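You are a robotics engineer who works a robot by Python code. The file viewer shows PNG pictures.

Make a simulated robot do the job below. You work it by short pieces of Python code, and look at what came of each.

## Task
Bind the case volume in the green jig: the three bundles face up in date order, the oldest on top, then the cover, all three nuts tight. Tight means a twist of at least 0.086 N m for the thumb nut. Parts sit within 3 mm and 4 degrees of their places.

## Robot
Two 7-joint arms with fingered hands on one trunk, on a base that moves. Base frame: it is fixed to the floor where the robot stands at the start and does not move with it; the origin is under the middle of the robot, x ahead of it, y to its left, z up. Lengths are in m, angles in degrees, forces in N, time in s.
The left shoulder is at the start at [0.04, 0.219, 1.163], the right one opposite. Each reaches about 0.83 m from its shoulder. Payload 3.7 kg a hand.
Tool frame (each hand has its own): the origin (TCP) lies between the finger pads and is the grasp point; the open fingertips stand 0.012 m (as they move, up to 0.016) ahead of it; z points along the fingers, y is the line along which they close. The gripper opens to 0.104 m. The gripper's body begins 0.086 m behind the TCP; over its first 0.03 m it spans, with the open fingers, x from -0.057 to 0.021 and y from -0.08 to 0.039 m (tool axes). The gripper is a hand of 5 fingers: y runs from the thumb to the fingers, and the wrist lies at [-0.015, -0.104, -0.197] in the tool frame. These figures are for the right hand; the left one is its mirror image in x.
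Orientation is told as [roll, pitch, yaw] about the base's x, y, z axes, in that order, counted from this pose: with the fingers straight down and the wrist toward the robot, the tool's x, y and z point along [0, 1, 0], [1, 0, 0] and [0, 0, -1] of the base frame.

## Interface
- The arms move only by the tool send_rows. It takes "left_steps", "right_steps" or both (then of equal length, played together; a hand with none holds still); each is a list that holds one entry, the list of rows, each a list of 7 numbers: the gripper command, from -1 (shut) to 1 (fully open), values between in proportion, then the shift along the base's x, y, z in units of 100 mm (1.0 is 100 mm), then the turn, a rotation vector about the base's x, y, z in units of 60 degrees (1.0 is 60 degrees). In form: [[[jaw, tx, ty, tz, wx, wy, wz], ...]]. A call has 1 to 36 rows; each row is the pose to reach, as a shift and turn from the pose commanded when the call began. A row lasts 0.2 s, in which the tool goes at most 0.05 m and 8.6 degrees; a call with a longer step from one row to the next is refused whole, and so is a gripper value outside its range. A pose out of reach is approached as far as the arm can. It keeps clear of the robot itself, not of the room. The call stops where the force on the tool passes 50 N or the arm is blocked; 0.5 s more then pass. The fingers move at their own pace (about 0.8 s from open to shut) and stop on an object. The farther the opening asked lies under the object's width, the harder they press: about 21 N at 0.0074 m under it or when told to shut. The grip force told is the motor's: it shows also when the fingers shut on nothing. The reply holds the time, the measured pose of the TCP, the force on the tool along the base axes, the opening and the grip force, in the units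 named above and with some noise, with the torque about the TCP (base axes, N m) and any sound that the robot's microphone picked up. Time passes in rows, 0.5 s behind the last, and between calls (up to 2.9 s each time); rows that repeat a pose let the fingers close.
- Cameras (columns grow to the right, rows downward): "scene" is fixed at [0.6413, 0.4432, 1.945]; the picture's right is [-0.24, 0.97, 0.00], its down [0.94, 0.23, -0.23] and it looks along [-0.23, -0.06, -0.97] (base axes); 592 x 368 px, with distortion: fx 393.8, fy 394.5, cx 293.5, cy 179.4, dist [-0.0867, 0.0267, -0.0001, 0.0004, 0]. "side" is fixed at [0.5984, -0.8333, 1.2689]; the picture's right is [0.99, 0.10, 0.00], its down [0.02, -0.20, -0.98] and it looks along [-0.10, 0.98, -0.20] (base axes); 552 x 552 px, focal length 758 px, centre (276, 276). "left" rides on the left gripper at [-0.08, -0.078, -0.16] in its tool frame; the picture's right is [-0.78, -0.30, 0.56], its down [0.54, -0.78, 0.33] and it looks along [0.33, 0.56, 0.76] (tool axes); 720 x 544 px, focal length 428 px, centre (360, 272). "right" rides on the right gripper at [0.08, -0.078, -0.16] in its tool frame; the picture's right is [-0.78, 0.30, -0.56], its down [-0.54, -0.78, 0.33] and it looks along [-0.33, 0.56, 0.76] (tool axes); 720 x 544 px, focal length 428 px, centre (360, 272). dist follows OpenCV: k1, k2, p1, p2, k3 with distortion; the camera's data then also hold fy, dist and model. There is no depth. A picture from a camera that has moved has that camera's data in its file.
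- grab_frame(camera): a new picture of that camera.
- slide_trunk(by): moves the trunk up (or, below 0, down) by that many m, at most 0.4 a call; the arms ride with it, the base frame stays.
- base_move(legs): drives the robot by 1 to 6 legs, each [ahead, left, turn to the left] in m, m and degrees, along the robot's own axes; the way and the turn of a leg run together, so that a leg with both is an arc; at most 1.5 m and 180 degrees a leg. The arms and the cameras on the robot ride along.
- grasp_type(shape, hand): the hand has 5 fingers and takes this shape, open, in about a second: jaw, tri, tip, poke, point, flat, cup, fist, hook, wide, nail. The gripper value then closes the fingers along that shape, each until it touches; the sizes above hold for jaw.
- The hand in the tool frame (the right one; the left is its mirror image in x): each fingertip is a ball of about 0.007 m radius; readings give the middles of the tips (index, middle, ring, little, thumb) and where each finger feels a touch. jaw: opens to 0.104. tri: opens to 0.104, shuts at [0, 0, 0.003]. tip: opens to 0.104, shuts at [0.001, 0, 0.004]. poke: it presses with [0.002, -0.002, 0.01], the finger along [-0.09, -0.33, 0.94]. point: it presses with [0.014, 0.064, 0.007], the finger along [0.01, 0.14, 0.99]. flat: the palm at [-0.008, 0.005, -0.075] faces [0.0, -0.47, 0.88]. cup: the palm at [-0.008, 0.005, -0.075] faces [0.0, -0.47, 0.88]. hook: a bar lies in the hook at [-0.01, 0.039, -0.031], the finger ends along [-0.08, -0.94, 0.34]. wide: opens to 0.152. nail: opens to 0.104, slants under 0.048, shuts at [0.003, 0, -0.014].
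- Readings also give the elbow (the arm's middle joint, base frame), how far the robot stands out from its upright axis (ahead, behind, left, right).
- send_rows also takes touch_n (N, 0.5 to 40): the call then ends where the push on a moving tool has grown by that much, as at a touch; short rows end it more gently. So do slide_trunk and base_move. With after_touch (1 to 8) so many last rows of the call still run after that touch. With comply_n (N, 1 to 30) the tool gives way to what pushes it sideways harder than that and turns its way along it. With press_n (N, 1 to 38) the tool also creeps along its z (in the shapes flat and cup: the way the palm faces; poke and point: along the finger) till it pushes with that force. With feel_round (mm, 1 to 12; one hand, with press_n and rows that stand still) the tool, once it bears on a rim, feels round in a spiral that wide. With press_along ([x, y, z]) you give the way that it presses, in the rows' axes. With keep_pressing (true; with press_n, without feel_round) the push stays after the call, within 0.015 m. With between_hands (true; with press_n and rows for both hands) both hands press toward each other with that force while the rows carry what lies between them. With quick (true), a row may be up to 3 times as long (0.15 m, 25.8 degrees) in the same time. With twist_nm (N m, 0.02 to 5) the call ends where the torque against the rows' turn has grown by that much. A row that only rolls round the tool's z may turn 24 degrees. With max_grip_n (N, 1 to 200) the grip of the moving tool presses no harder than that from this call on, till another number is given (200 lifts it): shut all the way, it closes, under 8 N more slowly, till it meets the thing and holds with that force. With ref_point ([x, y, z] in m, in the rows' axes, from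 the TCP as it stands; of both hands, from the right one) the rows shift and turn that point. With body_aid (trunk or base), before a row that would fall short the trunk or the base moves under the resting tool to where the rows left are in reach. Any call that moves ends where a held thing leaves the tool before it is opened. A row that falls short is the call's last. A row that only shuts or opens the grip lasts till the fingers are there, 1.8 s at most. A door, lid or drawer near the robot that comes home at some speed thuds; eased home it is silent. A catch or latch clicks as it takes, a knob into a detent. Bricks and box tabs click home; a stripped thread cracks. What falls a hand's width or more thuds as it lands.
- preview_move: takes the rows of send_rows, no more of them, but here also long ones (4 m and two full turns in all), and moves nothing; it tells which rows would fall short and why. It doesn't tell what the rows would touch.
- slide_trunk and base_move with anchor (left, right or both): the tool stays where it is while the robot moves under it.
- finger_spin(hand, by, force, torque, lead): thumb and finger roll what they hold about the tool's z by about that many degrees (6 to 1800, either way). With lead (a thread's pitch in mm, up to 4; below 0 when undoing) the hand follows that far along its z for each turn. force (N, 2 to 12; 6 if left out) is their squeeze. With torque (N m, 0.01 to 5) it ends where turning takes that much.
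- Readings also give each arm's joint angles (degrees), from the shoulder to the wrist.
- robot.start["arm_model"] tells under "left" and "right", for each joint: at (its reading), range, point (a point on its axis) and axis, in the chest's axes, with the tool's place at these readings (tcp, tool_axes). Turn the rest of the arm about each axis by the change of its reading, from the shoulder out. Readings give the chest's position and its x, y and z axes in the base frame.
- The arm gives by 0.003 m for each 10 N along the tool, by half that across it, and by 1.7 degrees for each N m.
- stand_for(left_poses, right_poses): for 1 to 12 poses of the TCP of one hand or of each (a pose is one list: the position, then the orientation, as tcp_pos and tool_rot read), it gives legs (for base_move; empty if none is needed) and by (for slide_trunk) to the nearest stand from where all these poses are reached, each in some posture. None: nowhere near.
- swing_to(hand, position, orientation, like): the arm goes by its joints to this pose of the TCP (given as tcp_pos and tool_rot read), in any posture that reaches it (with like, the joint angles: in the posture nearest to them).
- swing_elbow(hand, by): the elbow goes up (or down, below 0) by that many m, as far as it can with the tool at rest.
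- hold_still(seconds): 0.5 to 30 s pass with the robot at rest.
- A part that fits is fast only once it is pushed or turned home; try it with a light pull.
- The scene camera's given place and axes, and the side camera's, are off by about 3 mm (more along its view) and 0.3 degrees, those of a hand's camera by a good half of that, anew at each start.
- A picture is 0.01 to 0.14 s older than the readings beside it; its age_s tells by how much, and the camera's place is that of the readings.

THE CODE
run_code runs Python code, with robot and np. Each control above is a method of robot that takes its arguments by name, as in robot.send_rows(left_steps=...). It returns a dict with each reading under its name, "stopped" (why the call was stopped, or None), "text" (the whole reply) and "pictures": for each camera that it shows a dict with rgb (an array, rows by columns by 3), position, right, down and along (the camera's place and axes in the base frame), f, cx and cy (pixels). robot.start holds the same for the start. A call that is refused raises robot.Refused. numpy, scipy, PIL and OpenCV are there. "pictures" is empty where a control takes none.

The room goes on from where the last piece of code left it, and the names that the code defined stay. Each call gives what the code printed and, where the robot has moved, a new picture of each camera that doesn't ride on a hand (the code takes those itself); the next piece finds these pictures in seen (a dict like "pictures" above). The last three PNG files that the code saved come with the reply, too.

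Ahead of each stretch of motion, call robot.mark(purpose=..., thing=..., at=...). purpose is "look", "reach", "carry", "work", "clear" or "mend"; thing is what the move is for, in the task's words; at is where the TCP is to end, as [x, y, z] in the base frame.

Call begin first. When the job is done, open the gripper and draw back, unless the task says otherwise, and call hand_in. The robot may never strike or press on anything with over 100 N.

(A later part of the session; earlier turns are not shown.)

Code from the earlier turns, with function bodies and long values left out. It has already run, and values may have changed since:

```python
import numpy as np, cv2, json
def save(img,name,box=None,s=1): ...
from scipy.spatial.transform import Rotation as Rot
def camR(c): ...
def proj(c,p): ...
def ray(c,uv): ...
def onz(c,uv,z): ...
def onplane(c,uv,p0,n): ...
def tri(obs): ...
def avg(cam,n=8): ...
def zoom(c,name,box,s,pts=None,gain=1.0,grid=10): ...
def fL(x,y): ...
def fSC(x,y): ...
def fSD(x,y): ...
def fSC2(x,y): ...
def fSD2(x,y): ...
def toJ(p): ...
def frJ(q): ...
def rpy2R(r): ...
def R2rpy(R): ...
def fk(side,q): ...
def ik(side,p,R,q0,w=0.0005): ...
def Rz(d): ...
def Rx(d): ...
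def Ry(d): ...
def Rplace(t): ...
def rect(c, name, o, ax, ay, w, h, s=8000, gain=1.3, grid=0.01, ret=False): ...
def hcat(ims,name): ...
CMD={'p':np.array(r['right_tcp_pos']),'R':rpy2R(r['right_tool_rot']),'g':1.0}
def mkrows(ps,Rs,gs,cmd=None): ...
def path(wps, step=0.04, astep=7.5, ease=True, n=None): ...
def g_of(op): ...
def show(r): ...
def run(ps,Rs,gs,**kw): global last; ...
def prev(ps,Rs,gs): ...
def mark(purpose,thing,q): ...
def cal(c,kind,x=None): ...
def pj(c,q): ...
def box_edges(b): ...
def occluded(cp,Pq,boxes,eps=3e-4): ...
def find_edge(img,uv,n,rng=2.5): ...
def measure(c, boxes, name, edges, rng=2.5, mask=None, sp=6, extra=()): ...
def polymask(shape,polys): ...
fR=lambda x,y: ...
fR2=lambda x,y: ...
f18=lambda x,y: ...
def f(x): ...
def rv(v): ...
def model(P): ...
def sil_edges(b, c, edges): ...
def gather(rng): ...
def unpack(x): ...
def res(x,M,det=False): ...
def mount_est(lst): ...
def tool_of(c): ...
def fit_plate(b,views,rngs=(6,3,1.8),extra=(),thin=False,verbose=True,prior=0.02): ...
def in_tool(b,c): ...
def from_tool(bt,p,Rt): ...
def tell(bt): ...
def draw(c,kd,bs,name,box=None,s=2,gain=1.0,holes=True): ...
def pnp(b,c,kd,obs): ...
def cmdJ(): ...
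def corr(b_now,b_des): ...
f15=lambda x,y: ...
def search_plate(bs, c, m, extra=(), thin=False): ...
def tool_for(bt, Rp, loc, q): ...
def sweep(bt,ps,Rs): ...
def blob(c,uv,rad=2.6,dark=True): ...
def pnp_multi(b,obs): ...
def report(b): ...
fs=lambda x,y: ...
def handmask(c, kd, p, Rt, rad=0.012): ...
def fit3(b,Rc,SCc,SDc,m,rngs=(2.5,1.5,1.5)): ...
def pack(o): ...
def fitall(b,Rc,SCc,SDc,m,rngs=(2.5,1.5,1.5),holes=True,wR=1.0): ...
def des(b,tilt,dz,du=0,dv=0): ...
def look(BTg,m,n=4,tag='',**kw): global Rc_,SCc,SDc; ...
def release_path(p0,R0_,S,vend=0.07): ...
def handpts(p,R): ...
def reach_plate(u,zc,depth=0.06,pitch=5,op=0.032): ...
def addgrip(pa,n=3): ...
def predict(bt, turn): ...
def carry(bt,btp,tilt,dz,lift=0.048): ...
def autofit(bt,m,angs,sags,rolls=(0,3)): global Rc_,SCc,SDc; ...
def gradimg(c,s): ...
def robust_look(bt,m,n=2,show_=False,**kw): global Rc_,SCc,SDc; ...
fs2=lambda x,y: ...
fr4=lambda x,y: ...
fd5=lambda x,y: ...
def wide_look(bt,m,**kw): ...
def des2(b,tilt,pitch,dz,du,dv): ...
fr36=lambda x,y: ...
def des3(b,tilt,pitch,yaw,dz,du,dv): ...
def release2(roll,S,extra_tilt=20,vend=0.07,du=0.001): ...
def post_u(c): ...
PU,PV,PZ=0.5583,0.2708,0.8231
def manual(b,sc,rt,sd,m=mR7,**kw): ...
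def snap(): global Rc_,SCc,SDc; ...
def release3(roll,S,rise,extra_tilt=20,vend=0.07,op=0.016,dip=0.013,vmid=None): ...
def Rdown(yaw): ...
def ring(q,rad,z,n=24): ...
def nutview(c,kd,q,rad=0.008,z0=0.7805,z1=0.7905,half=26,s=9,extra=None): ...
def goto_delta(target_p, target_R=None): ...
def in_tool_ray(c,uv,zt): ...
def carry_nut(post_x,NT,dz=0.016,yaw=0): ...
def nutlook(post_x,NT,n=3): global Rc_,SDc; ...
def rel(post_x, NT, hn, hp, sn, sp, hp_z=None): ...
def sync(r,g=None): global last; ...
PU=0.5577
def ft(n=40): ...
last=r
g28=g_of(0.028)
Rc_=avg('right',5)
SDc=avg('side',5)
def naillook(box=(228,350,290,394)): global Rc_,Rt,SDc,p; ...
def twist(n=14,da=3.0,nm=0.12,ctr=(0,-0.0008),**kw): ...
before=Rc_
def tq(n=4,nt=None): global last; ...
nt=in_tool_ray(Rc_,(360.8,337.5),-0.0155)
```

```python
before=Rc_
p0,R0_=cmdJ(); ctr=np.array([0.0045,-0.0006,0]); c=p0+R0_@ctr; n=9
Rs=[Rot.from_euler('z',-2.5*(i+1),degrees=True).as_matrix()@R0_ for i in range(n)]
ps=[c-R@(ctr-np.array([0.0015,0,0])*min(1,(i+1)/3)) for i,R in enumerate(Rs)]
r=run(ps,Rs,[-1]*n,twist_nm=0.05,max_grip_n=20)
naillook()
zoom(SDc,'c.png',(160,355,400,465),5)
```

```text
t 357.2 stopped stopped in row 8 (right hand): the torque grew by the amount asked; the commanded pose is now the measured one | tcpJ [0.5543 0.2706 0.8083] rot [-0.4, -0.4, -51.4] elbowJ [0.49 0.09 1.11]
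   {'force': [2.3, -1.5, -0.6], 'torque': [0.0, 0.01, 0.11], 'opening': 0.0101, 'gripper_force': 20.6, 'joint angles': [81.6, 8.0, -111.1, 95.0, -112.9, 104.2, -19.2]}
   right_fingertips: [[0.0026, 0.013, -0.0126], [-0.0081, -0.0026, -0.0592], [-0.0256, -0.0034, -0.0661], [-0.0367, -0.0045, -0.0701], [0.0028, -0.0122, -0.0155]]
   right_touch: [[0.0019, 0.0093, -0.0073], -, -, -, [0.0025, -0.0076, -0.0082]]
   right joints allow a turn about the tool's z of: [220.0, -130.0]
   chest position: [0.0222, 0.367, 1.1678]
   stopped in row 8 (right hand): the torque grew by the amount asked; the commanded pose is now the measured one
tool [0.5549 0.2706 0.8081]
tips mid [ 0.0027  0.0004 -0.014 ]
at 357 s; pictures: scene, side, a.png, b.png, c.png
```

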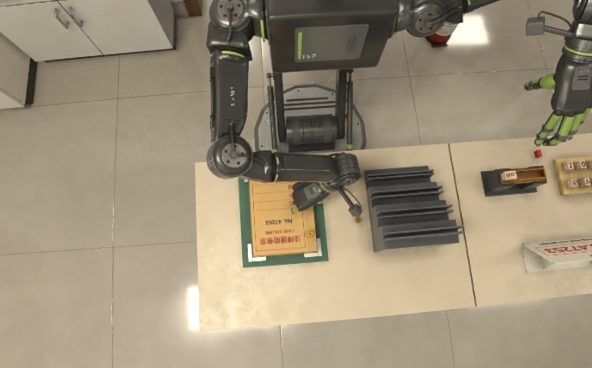

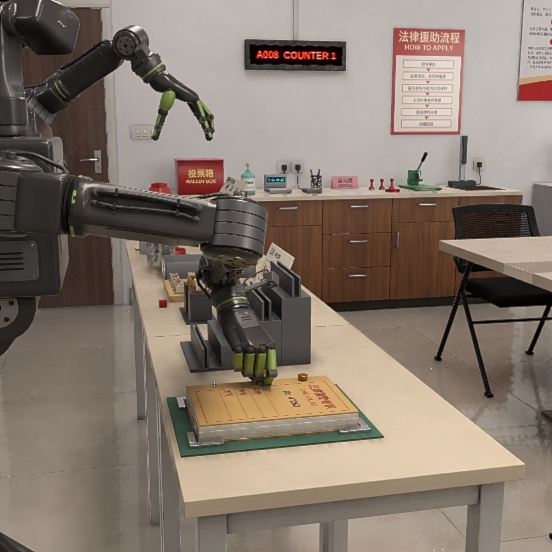

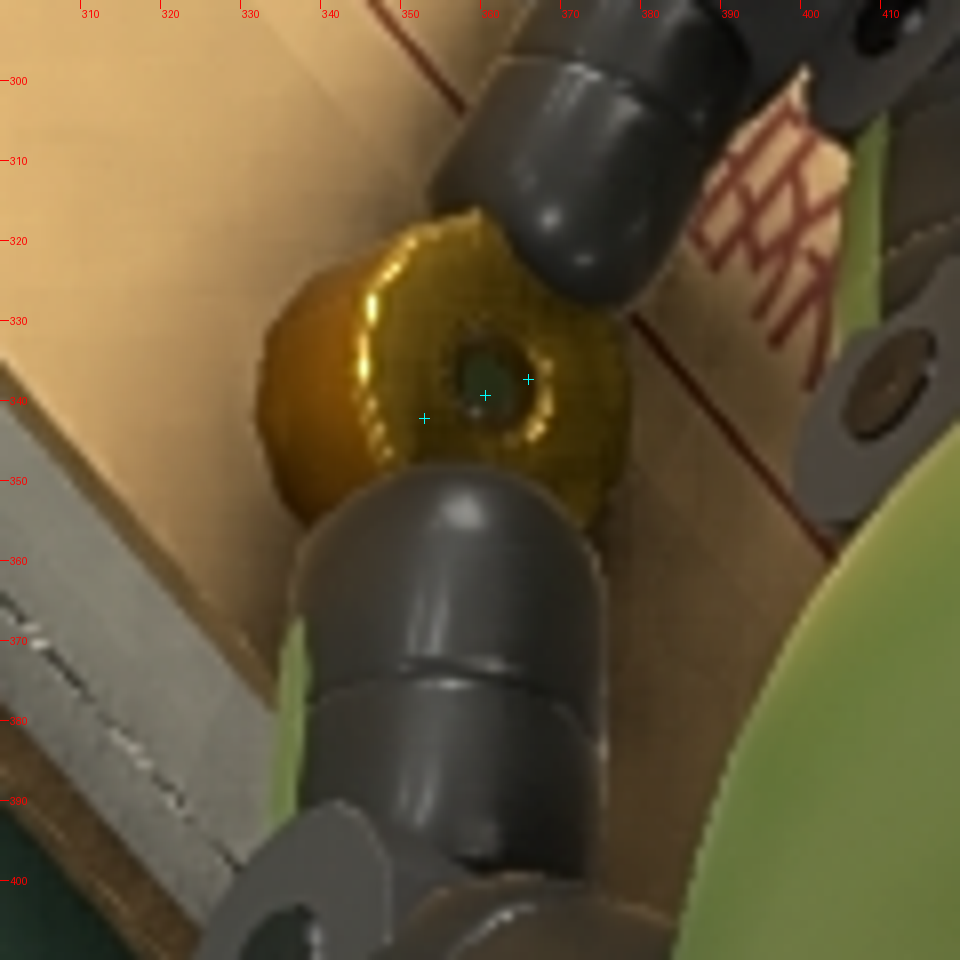

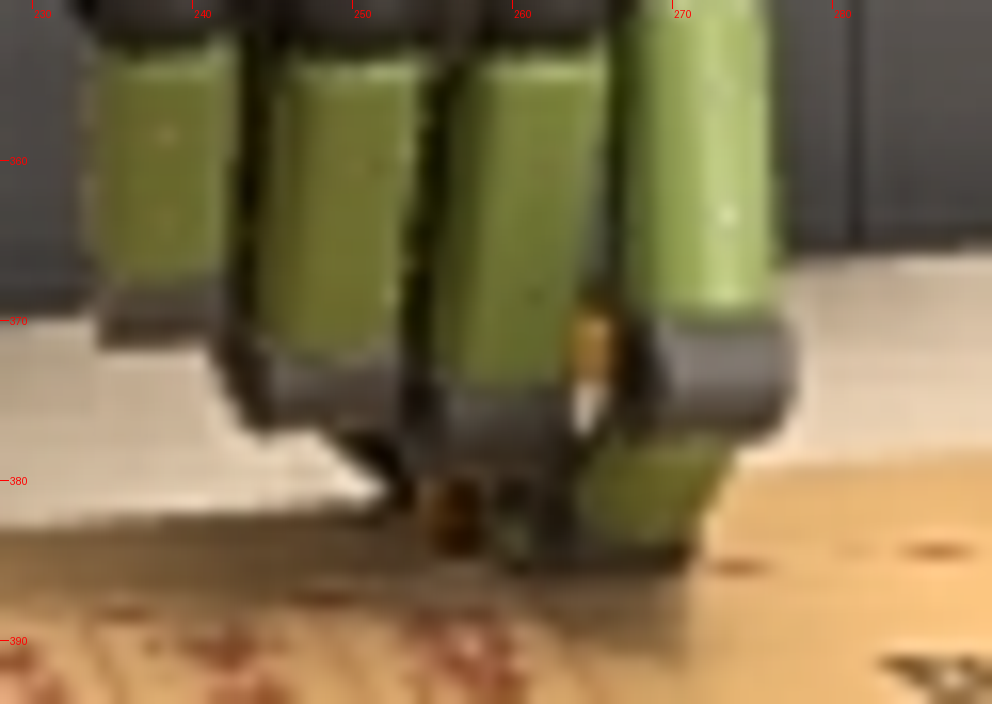

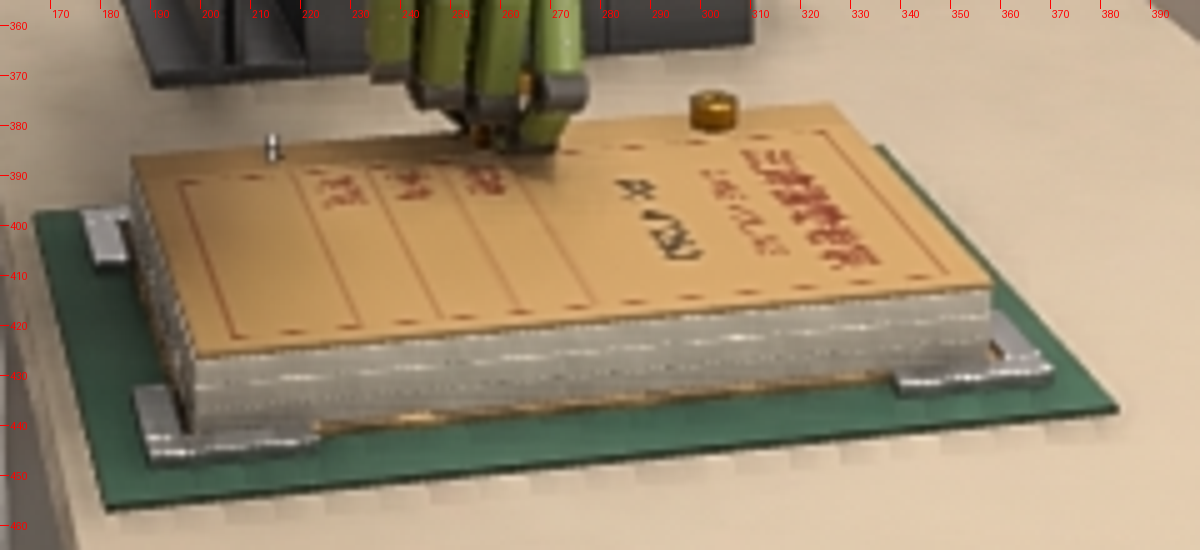

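```python
import glob
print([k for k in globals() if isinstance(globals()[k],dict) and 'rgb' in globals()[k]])
S0=robot.start['pictures']['side']
zoom(S0,'a.png',(160,235,330,385),6,pts=pj(cal(S0,'side'),[[u,0.455,z] for u in np.arange(0.45,0.71,0.05) for z in (0.781,0.85,0.90,0.95)]),gain=1.3)
S_=avg('scene',5)
zoom(S_,'b.png',(340,150,480,270),7,pts=pj(cal(S_,'scene'),[[u,0.455,0.781] for u in np.arange(0.45,0.71,0.05)]+[[0.6063,0.4182,0.7915]]),gain=1.3)
```

```text
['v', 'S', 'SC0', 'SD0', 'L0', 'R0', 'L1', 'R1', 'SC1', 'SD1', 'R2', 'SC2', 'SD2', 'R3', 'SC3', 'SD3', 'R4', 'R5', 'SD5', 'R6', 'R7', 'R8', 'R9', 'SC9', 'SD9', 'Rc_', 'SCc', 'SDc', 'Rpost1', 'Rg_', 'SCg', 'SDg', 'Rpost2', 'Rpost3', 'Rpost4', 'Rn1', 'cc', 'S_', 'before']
at 357 s; pictures: a.png, b.png
```

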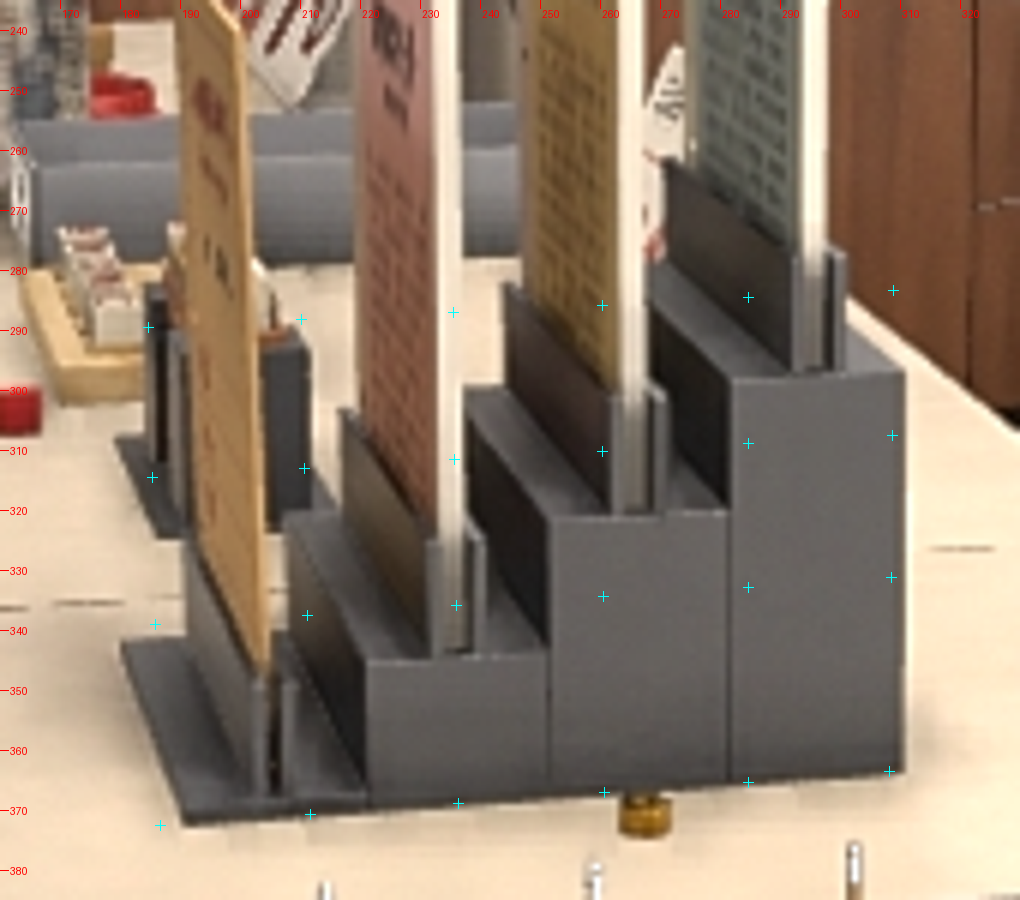

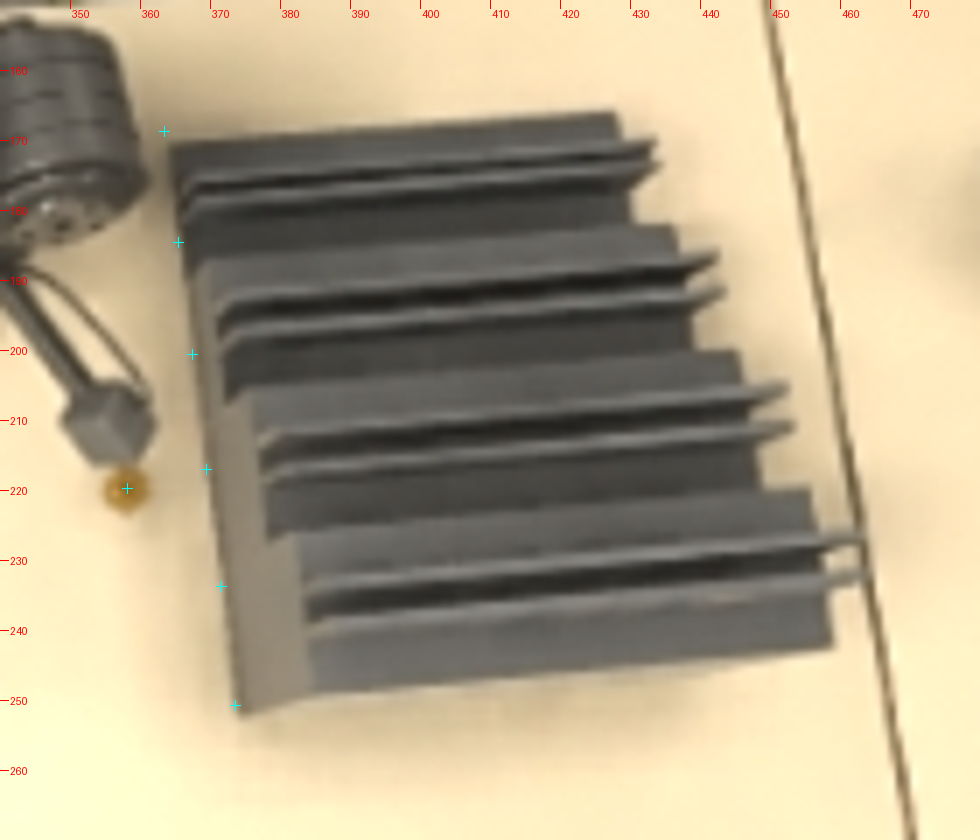

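```python
p0,R0_=cmdJ(); y0=-70
mark('clear','second nut',p0+[0,0,0.03])
r=run([p0+[0,0,0.0005],p0+[0,0,0.001]],[R0_]*2,[g28]*2,max_grip_n=8)
hov=np.array([0.6063,0.4152,0.797])
mark('reach','third nut',[0.6063,0.4152,0.775])
pa=path([(p0+[0,0,0.020],R0_,g28),(np.array([0.565,0.300,0.852]),Rdown(-48),g28),(np.array([0.592,0.375,0.852]),Rdown(-10),g28),(np.array([0.6055,0.411,0.828]),Rdown(0),g28),(hov,Rdown(0),g28)],step=0.028,astep=7.5)
ps,Rs,gs=pa[0]+[hov]*2,pa[1]+[Rdown(0)]*2,pa[2]+[g28]*2
print(np.array(ps).round(3)); prev(ps,Rs,gs)
r=run(ps,Rs,gs)
naillook(box=(236,335,298,380))
print(pj(cal(Rc_,'right'),[0.6063,0.4182,0.7915]))
```

```text
t 358.7 stopped None | tcpJ [0.5559 0.2703 0.8088] rot [-0.4, -0.2, -51.8] elbowJ [0.49 0.09 1.11]
   {'force': [-0.8, -0.8, -0.2], 'torque': [0.03, 0.03, -0.01], 'opening': 0.0283, 'gripper_force': 0.0, 'joint angles': [81.7, 8.0, -111.0, 95.1, -112.7, 104.4, -19.1]}
   right_fingertips: [[0.0018, 0.0208, -0.0137], [-0.0091, -0.0036, -0.0476], [-0.025, -0.0068, -0.0553], [-0.0364, -0.0079, -0.0627], [0.0013, -0.0216, -0.0148]]
   right joints allow a turn about the tool's z of: [220.0, -130.0]
   chest position: [0.0215, 0.3684, 1.1675]
[[0.554 0.271 0.825]
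 [0.556 0.275 0.839]
 [0.56  0.286 0.848]
 [0.565 0.299 0.852]
 [0.569 0.311 0.852]
 [0.574 0.324 0.852]
 [0.579 0.338 0.852]
 [0.584 0.354 0.852]
 [0.591 0.371 0.852]
 [0.599 0.394 0.845]
 [0.606 0.412 0.826]
 [0.606 0.415 0.807]
 [0.606 0.415 0.797]
 [0.606 0.415 0.797]
 [0.606 0.415 0.797]]
every row is in reach
right fingertips at the last pose, as now bent (base frame): [[0.463, 0.595, 0.81], [0.443, 0.577, 0.844], [0.445, 0.561, 0.852], [0.447, 0.55, 0.858], [0.422, 0.582, 0.811]]
t 361.8 stopped None | tcpJ [0.608  0.4175 0.7975] rot [-0.1, -0.1, 17.8] elbowJ [0.49 0.14 1.13]
   {'force': [-0.6, 0.1, 0.0], 'torque': [-0.01, 0.01, 0.0], 'opening': 0.0283, 'gripper_force': 0.0, 'joint angles': [85.8, -1.6, -118.3, 88.3, -134.0, 69.0, -70.5]}
   right_mean force: [0.12, 0.4, 0.22]
   right_fingertips: [[0.0018, 0.0208, -0.0137], [-0.0091, -0.0036, -0.0476], [-0.0247, -0.0075, -0.0548], [-0.0364, -0.0079, -0.0627], [0.0013, -0.0216, -0.0148]]
   right joints allow a turn about the tool's z of: [70.0, -60.0]
   chest position: [0.0215, 0.3688, 1.1675]
tool [0.609  0.4179 0.7969]
tips mid [ 0.0015 -0.0004 -0.0143]
[[341.2816 356.0087]]
at 362 s; pictures: scene, side, a.png, b.png
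```

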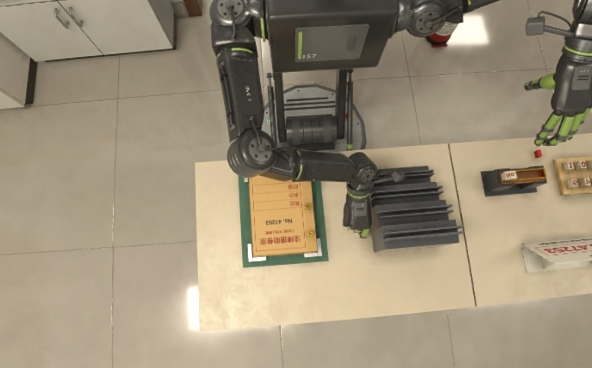

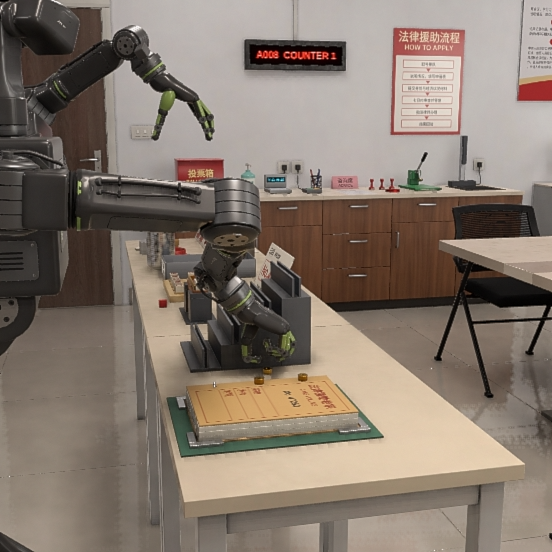

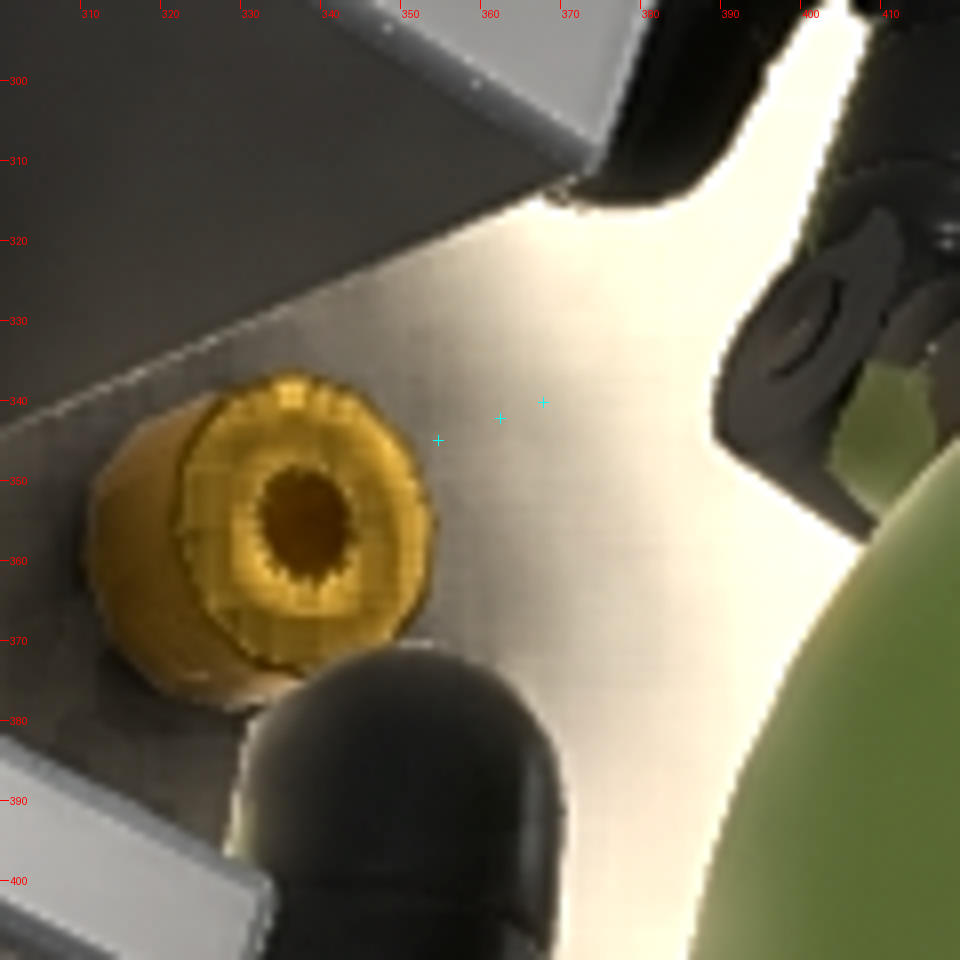

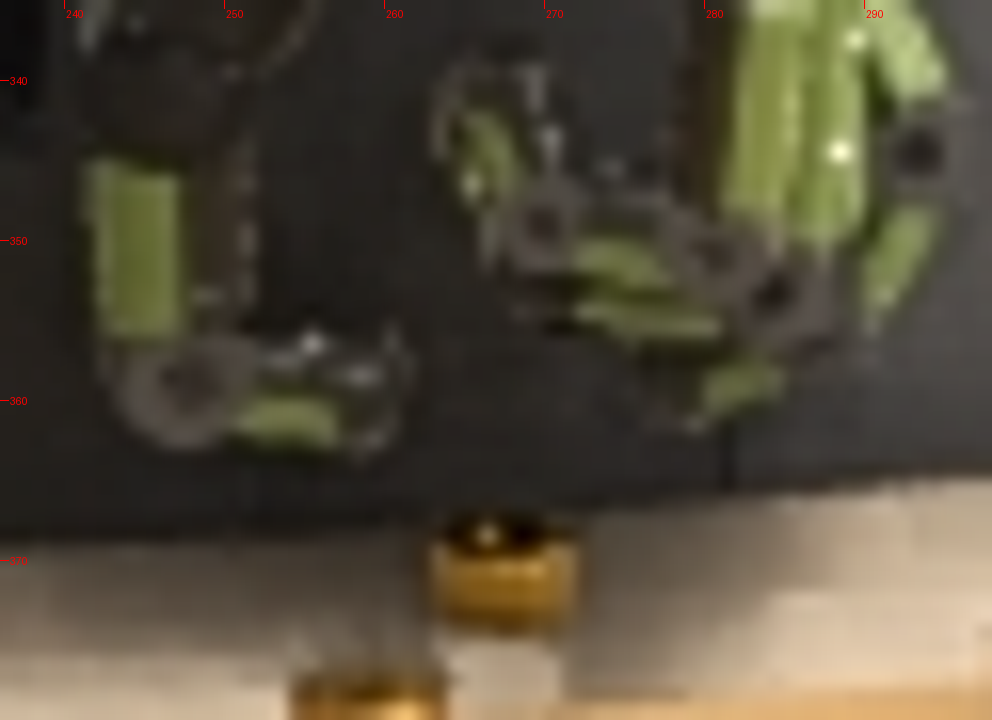

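```python
q=toJ(onz(cal(Rc_,'right'),(338.2,355.5),0.7915)); print(q)
tgt=np.array([q[0]+0.0003,q[1]-0.0026,0.7755])
pt,Rt_=goto_delta(tgt,Rdown(0)); p0,R0_=cmdJ(); print(pt-p0)
ps=[np.r_[p0[:2]+(pt-p0)[:2]*f,z] for f,z in ((0.7,pt[2]+0.016),(1,pt[2]+0.011),(1,pt[2]+0.006),(1,pt[2]+0.003),(1,pt[2]+0.001),(1,pt[2]-0.0005),(1,pt[2]-0.002),(1,pt[2]-0.0035),(1,pt[2]-0.005))]
r=run(ps,[Rt_]*len(ps),[g28]*len(ps),touch_n=2.0)
naillook(box=(236,340,298,385))
```

```text
[0.6058 0.4197 0.7915]
[-0.0029 -0.0007 -0.0214]
t 364.2 stopped stopped in row 9 (right hand): the force on the tool changed by as much as was asked; the commanded pose now lies on the row's line, as far along as the tool got | tcpJ [0.6061 0.4162 0.7713] rot [0.3, 0.1, 18.7] elbowJ [0.48 0.14 1.11]
   {'force': [0.8, 0.4, 2.3], 'torque': [0.01, -0.03, -0.03], 'opening': 0.0284, 'gripper_force': 0.2, 'joint angles': [81.0, -0.4, -116.9, 87.1, -138.7, 69.0, -72.0]}
   right_fingertips: [[0.0018, 0.0208, -0.0137], [-0.0091, -0.0036, -0.0476], [-0.0247, -0.0075, -0.0548], [-0.0364, -0.0079, -0.0627], [0.0013, -0.0216, -0.0148]]
   right_touch: [[0.0065, 0.0167, -0.0079], -, -, -, -]
   right joints allow a turn about the tool's z of: [70.0, -60.0]
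   chest position: [0.0211, 0.3673, 1.1656]
   stopped in row 9 (right hand): the force on the tool changed by as much as was asked; the commanded pose now lies on the row's line, as far along as the tool got
tool [0.6047 0.4158 0.7747]
tips mid [ 0.0015 -0.0004 -0.0143]
at 364 s; pictures: scene, side, a.png, b.png
```

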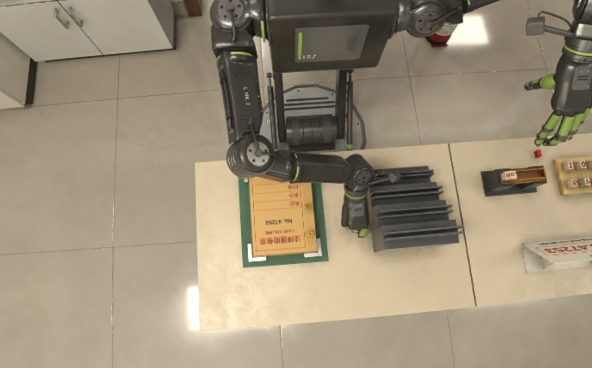

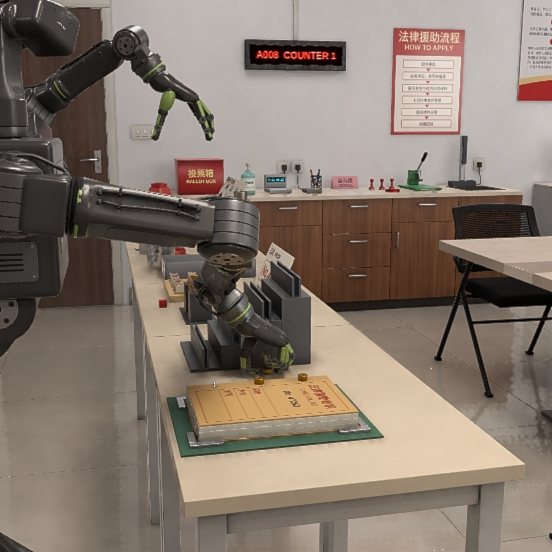

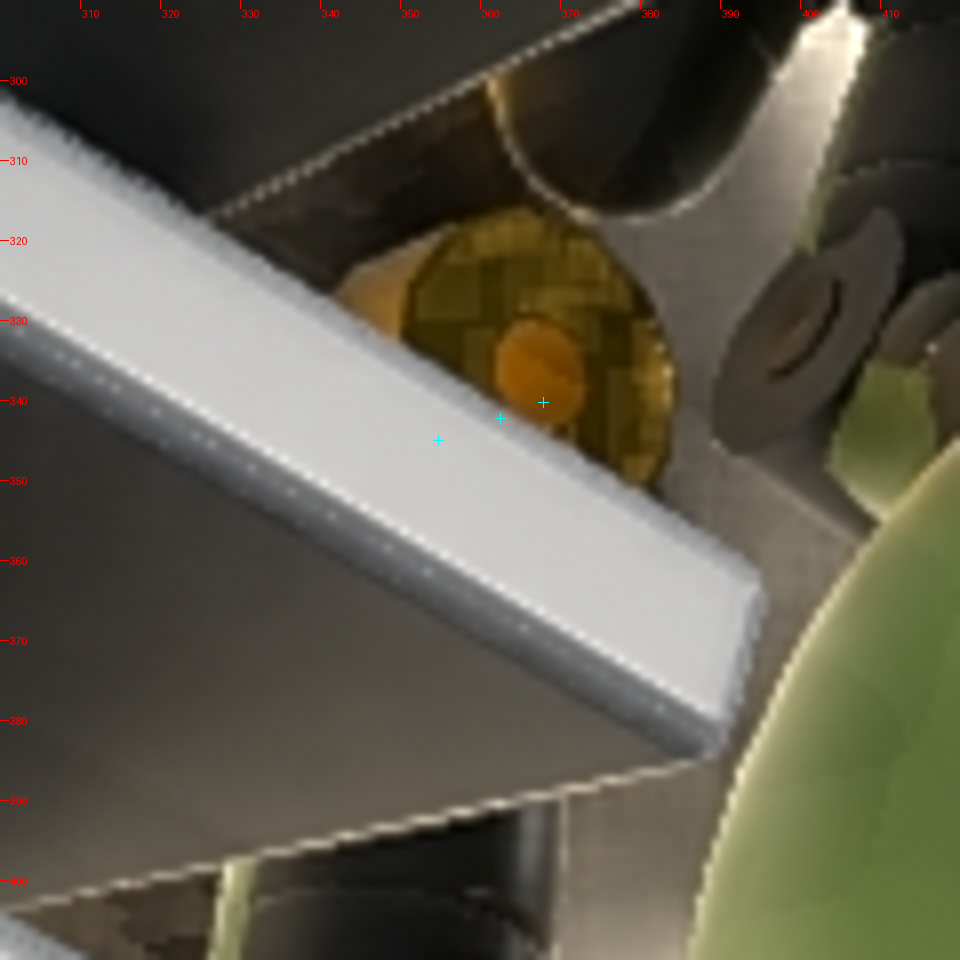

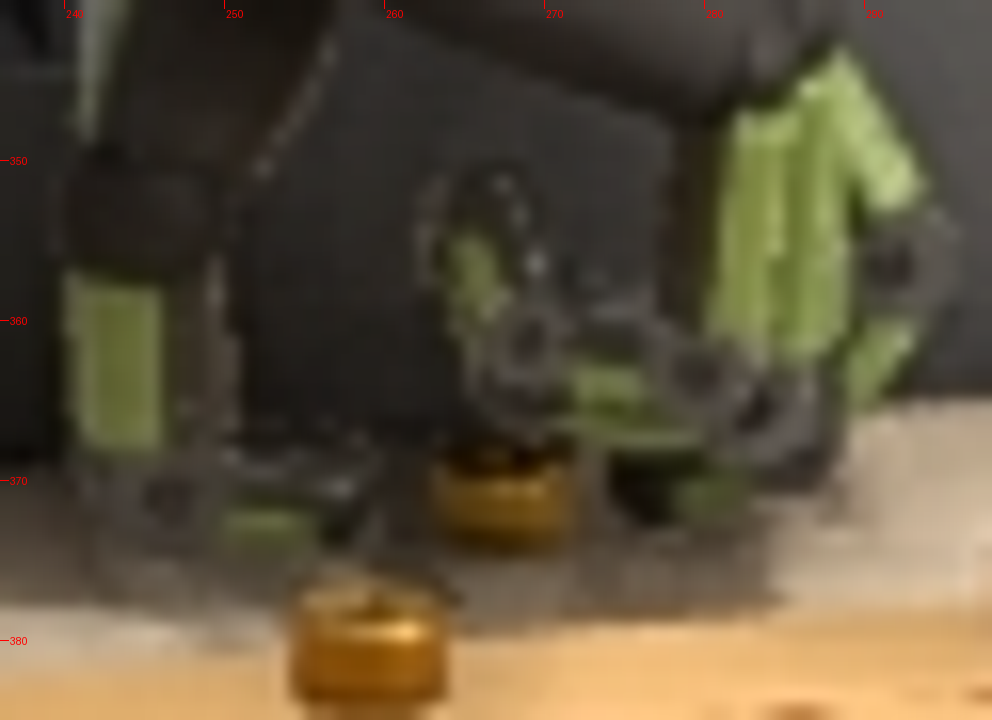

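```python
p0,R0_=cmdJ()
r=run([p0]*4,[R0_]*4,[-1]*4,max_grip_n=8)
naillook(box=(236,340,298,385))
```

```text
t 365.9 stopped None | tcpJ [0.6057 0.416  0.7714] rot [0.3, 0.2, 18.7] elbowJ [0.48 0.14 1.11]
   {'force': [-0.5, -1.0, 1.4], 'torque': [-0.02, -0.03, 0.03], 'opening': 0.0121, 'gripper_force': 7.8, 'joint angles': [81.0, -0.3, -116.9, 87.2, -138.7, 69.1, -71.9]}
   right_mean force: [0.47, 0.11, 1.8]
   right_fingertips: [[0.0034, 0.0133, -0.0144], [-0.0076, -0.0039, -0.0551], [-0.0251, -0.0066, -0.062], [-0.0361, -0.008, -0.0682], [0.0031, -0.0148, -0.0152]]
   right_touch: [[0.0035, 0.0088, -0.0114], -, -, -, [0.0024, -0.0091, -0.0127]]
   right joints allow a turn about the tool's z of: [70.0, -60.0]
   chest position: [0.0212, 0.3672, 1.1656]
tool [0.6043 0.4156 0.7748]
tips mid [ 0.0032 -0.0008 -0.0148]
at 366 s; pictures: scene, side, a.png, b.png
```

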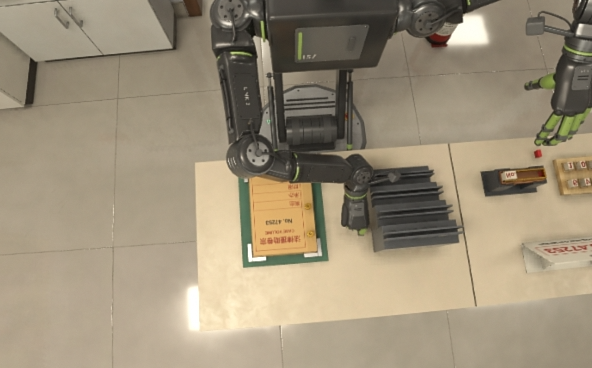

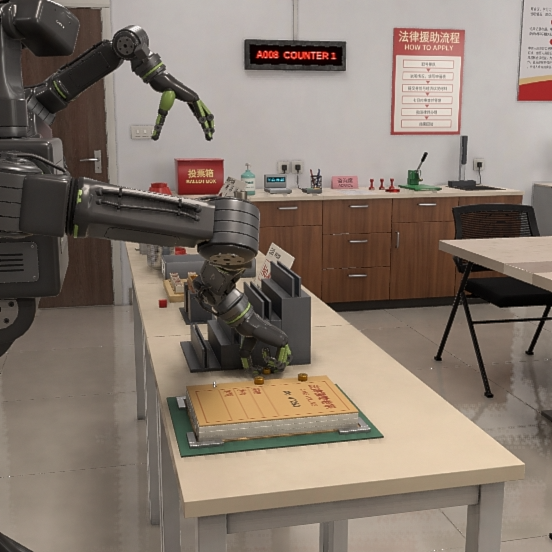

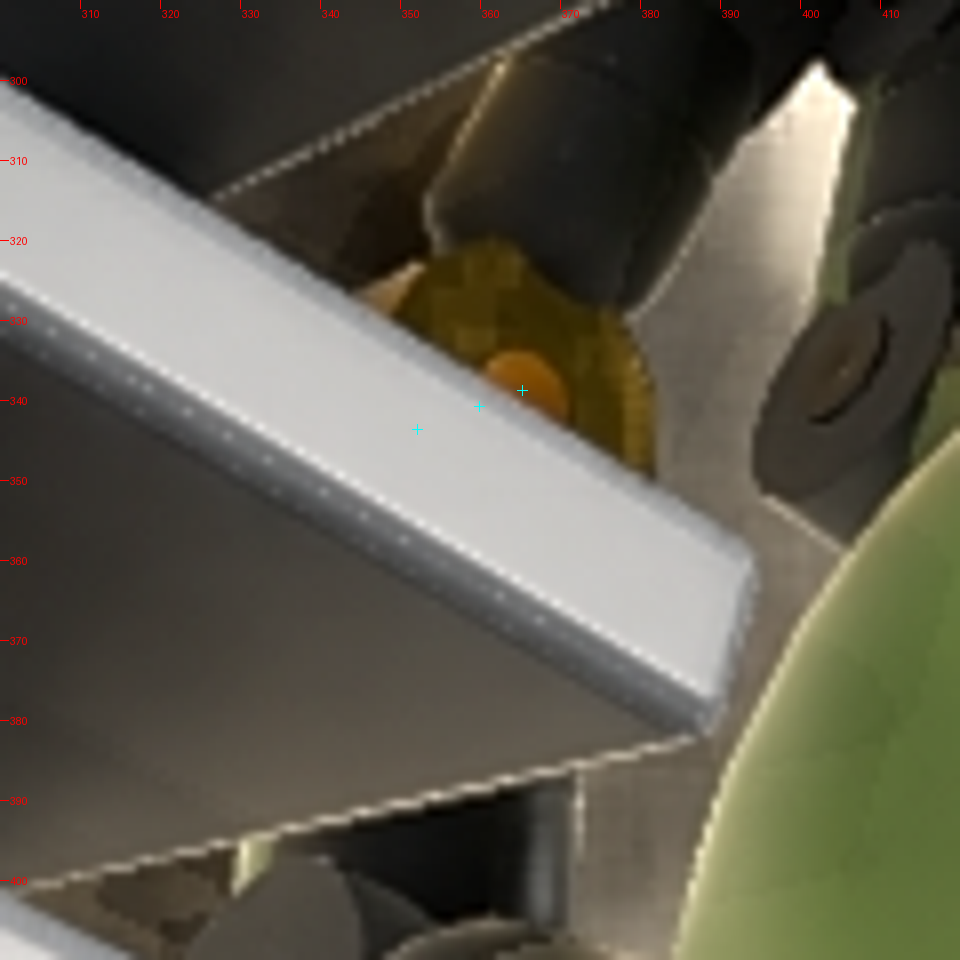

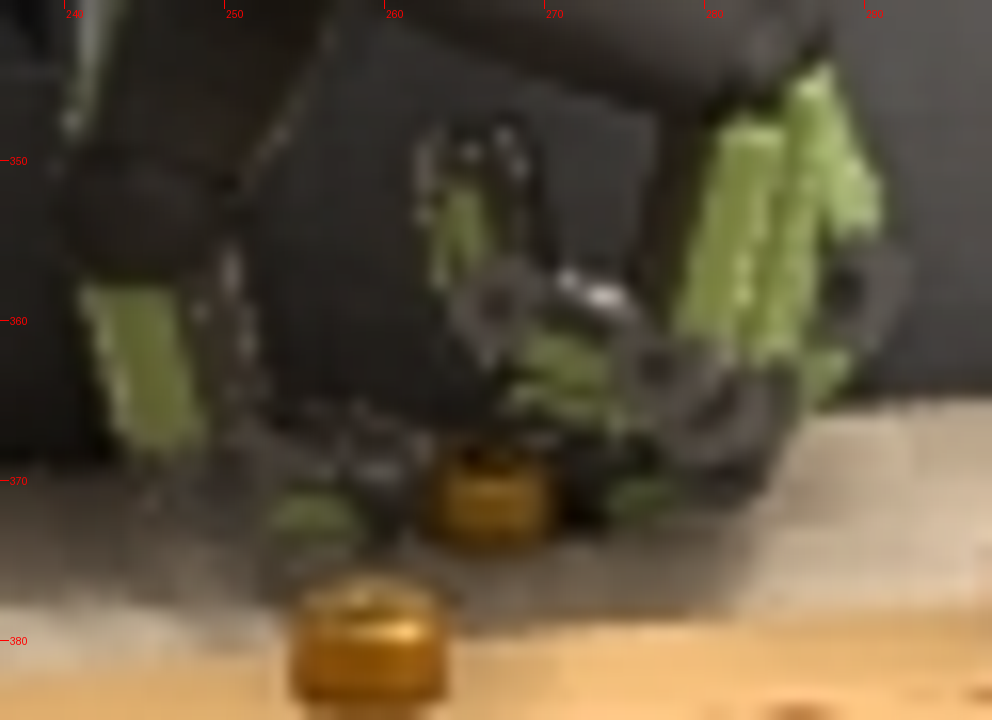

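```python
NT=in_tool_ray(Rc_,(365.2,340.5),-0.0167); print('NT',NT)
S_=avg('scene',8); SDc=avg('side',8); print('post u',post_u(SDc))
zoom(S_,'a.png',(295,168,325,242),12,pts=pj(cal(S_,'scene'),[[PU+x,PV,0.823] for x in (-0.08,0,0.08)]),gain=1.0)
zoom(SDc,'b.png',(200,368,315,392),9,pts=pj(cal(SDc,'side'),[[PU+x,PV,0.823] for x in (-0.08,0,0.08)]),gain=1.0)
```

```text
NT [ 0.003  -0.0014 -0.0167]
post u [ 1.1458 -2.6991 -1.7265]
at 366 s; pictures: a.png, b.png
```

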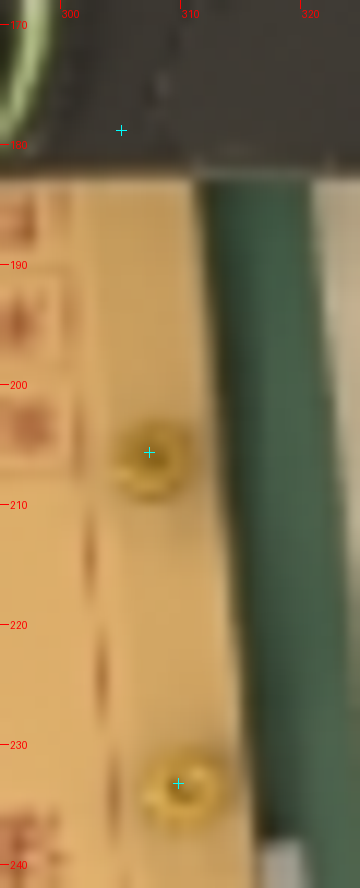

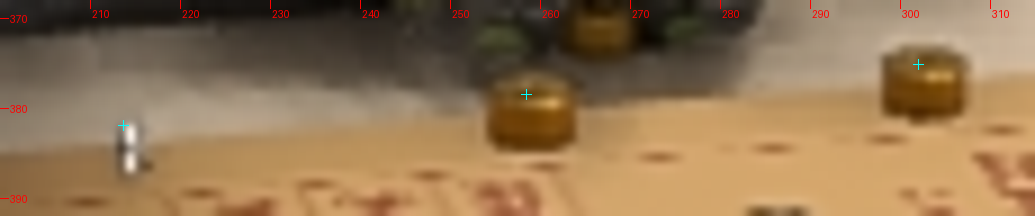

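```python
PU,PV=0.5591,0.2723
p0,R0_=cmdJ(); Rn=Rdown(0)
tgt=np.array([PU-0.08,PV,PZ+0.0115])-Rn@(NT+[0,0,0.0102])
pt,Rt_=goto_delta(tgt,Rn); print(tgt,pt)
up=[p0+[0,0,z] for z in (0.005,0.013,0.023)]
sv=dict(CMD); CMD['p']=frJ(up[-1]); d=pt-p0
pa=path([(np.array([p0[0]+0.08*d[0],p0[1]+0.14*d[1],0.828]),R0_,-1),(np.array([p0[0]+0.6*d[0],p0[1]+0.62*d[1],0.846]),Rt_,-1),(pt,Rt_,-1)],step=0.03); CMD.update(sv)
rows=[up+pa[0]+[pt]*2,[R0_]*3+pa[1]+[Rt_]*2,[-1]*(5+len(pa[0]))]
print(np.array(rows[0]).round(3)); prev(*rows)
mark('carry','third nut',[PU-0.08,PV-0.003,0.811])
r=run(*rows)
def nutlook(post_x,NT,n=4):
    global Rc_,SDc
    Rc_=avg('right',n); SDc=avg('side',n+1); p,Rt=tool_of(Rc_); top=p+Rt@NT; print('tool',p,'nut top',top,'nut bottom - post tip (mm)',((top+Rt@[0,0,0.0102]-[PU+post_x,PV,PZ])*1000).round(1))
    P_=np.vstack([[top],[[PU+post_x,PV,z] for z in (0.813,PZ-0.002)]])
    zoom(Rc_,'a.png',(290,285,420,405),8,pts=pj(cal(Rc_,'right'),P_),gain=1.3)
    u=pj(cal(SDc,'side'),[PU+post_x,PV,0.835])[0].astype(int)
    zoom(SDc,'b.png',(u[0]-28,u[1]-22,u[0]+28,u[1]+20),16,pts=pj(cal(SDc,'side'),P_),gain=1.2)
nutlook(-0.08,NT)
```

```text
[0.4805 0.2693 0.8281] [0.4823 0.2699 0.8246]
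[[0.606 0.416 0.776]
 [0.606 0.416 0.784]
 [0.606 0.416 0.794]
 [0.604 0.41  0.808]
 [0.595 0.393 0.829]
 [0.578 0.372 0.838]
 [0.558 0.352 0.843]
 [0.538 0.332 0.846]
 [0.519 0.311 0.844]
 [0.5   0.29  0.837]
 [0.488 0.277 0.829]
 [0.482 0.27  0.825]
 [0.482 0.27  0.825]
 [0.482 0.27  0.825]]
every row is in reach
right fingertips at the last pose, as now bent (base frame): [[0.381, 0.414, 0.84], [0.37, 0.399, 0.881], [0.371, 0.382, 0.888], [0.374, 0.371, 0.894], [0.355, 0.406, 0.841]]
t 368.9 stopped None | tcpJ [0.4822 0.269  0.8277] rot [-0.2, 0.1, 18.7] elbowJ [0.47 0.   1.15]
   {'force': [-0.9, -0.9, -0.4], 'torque': [0.0, 0.01, -0.01], 'opening': 0.0114, 'gripper_force': 7.8, 'joint angles': [88.9, 24.3, -123.4, 133.2, -148.8, 84.8, -57.6]}
   right_mean force: [-0.13, -0.25, -0.03]
   right_fingertips: [[0.0027, 0.0119, -0.013], [-0.0084, -0.0018, -0.059], [-0.025, -0.0049, -0.0651], [-0.0363, -0.005, -0.0706], [0.0031, -0.0148, -0.0152]]
   right_touch: [[0.003, 0.009, -0.0119], -, -, -, [0.0019, -0.0088, -0.013]]
   right joints allow a turn about the tool's z of: [280.0, -70.0]
   chest position: [0.0208, 0.3661, 1.166]
tool [0.4822 0.2688 0.8278] nut top [0.4809 0.2719 0.8445] nut bottom - post tip (mm) [ 1.8 -0.5 11.2]
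at 369 s; pictures: scene, side, a.png, b.png
```

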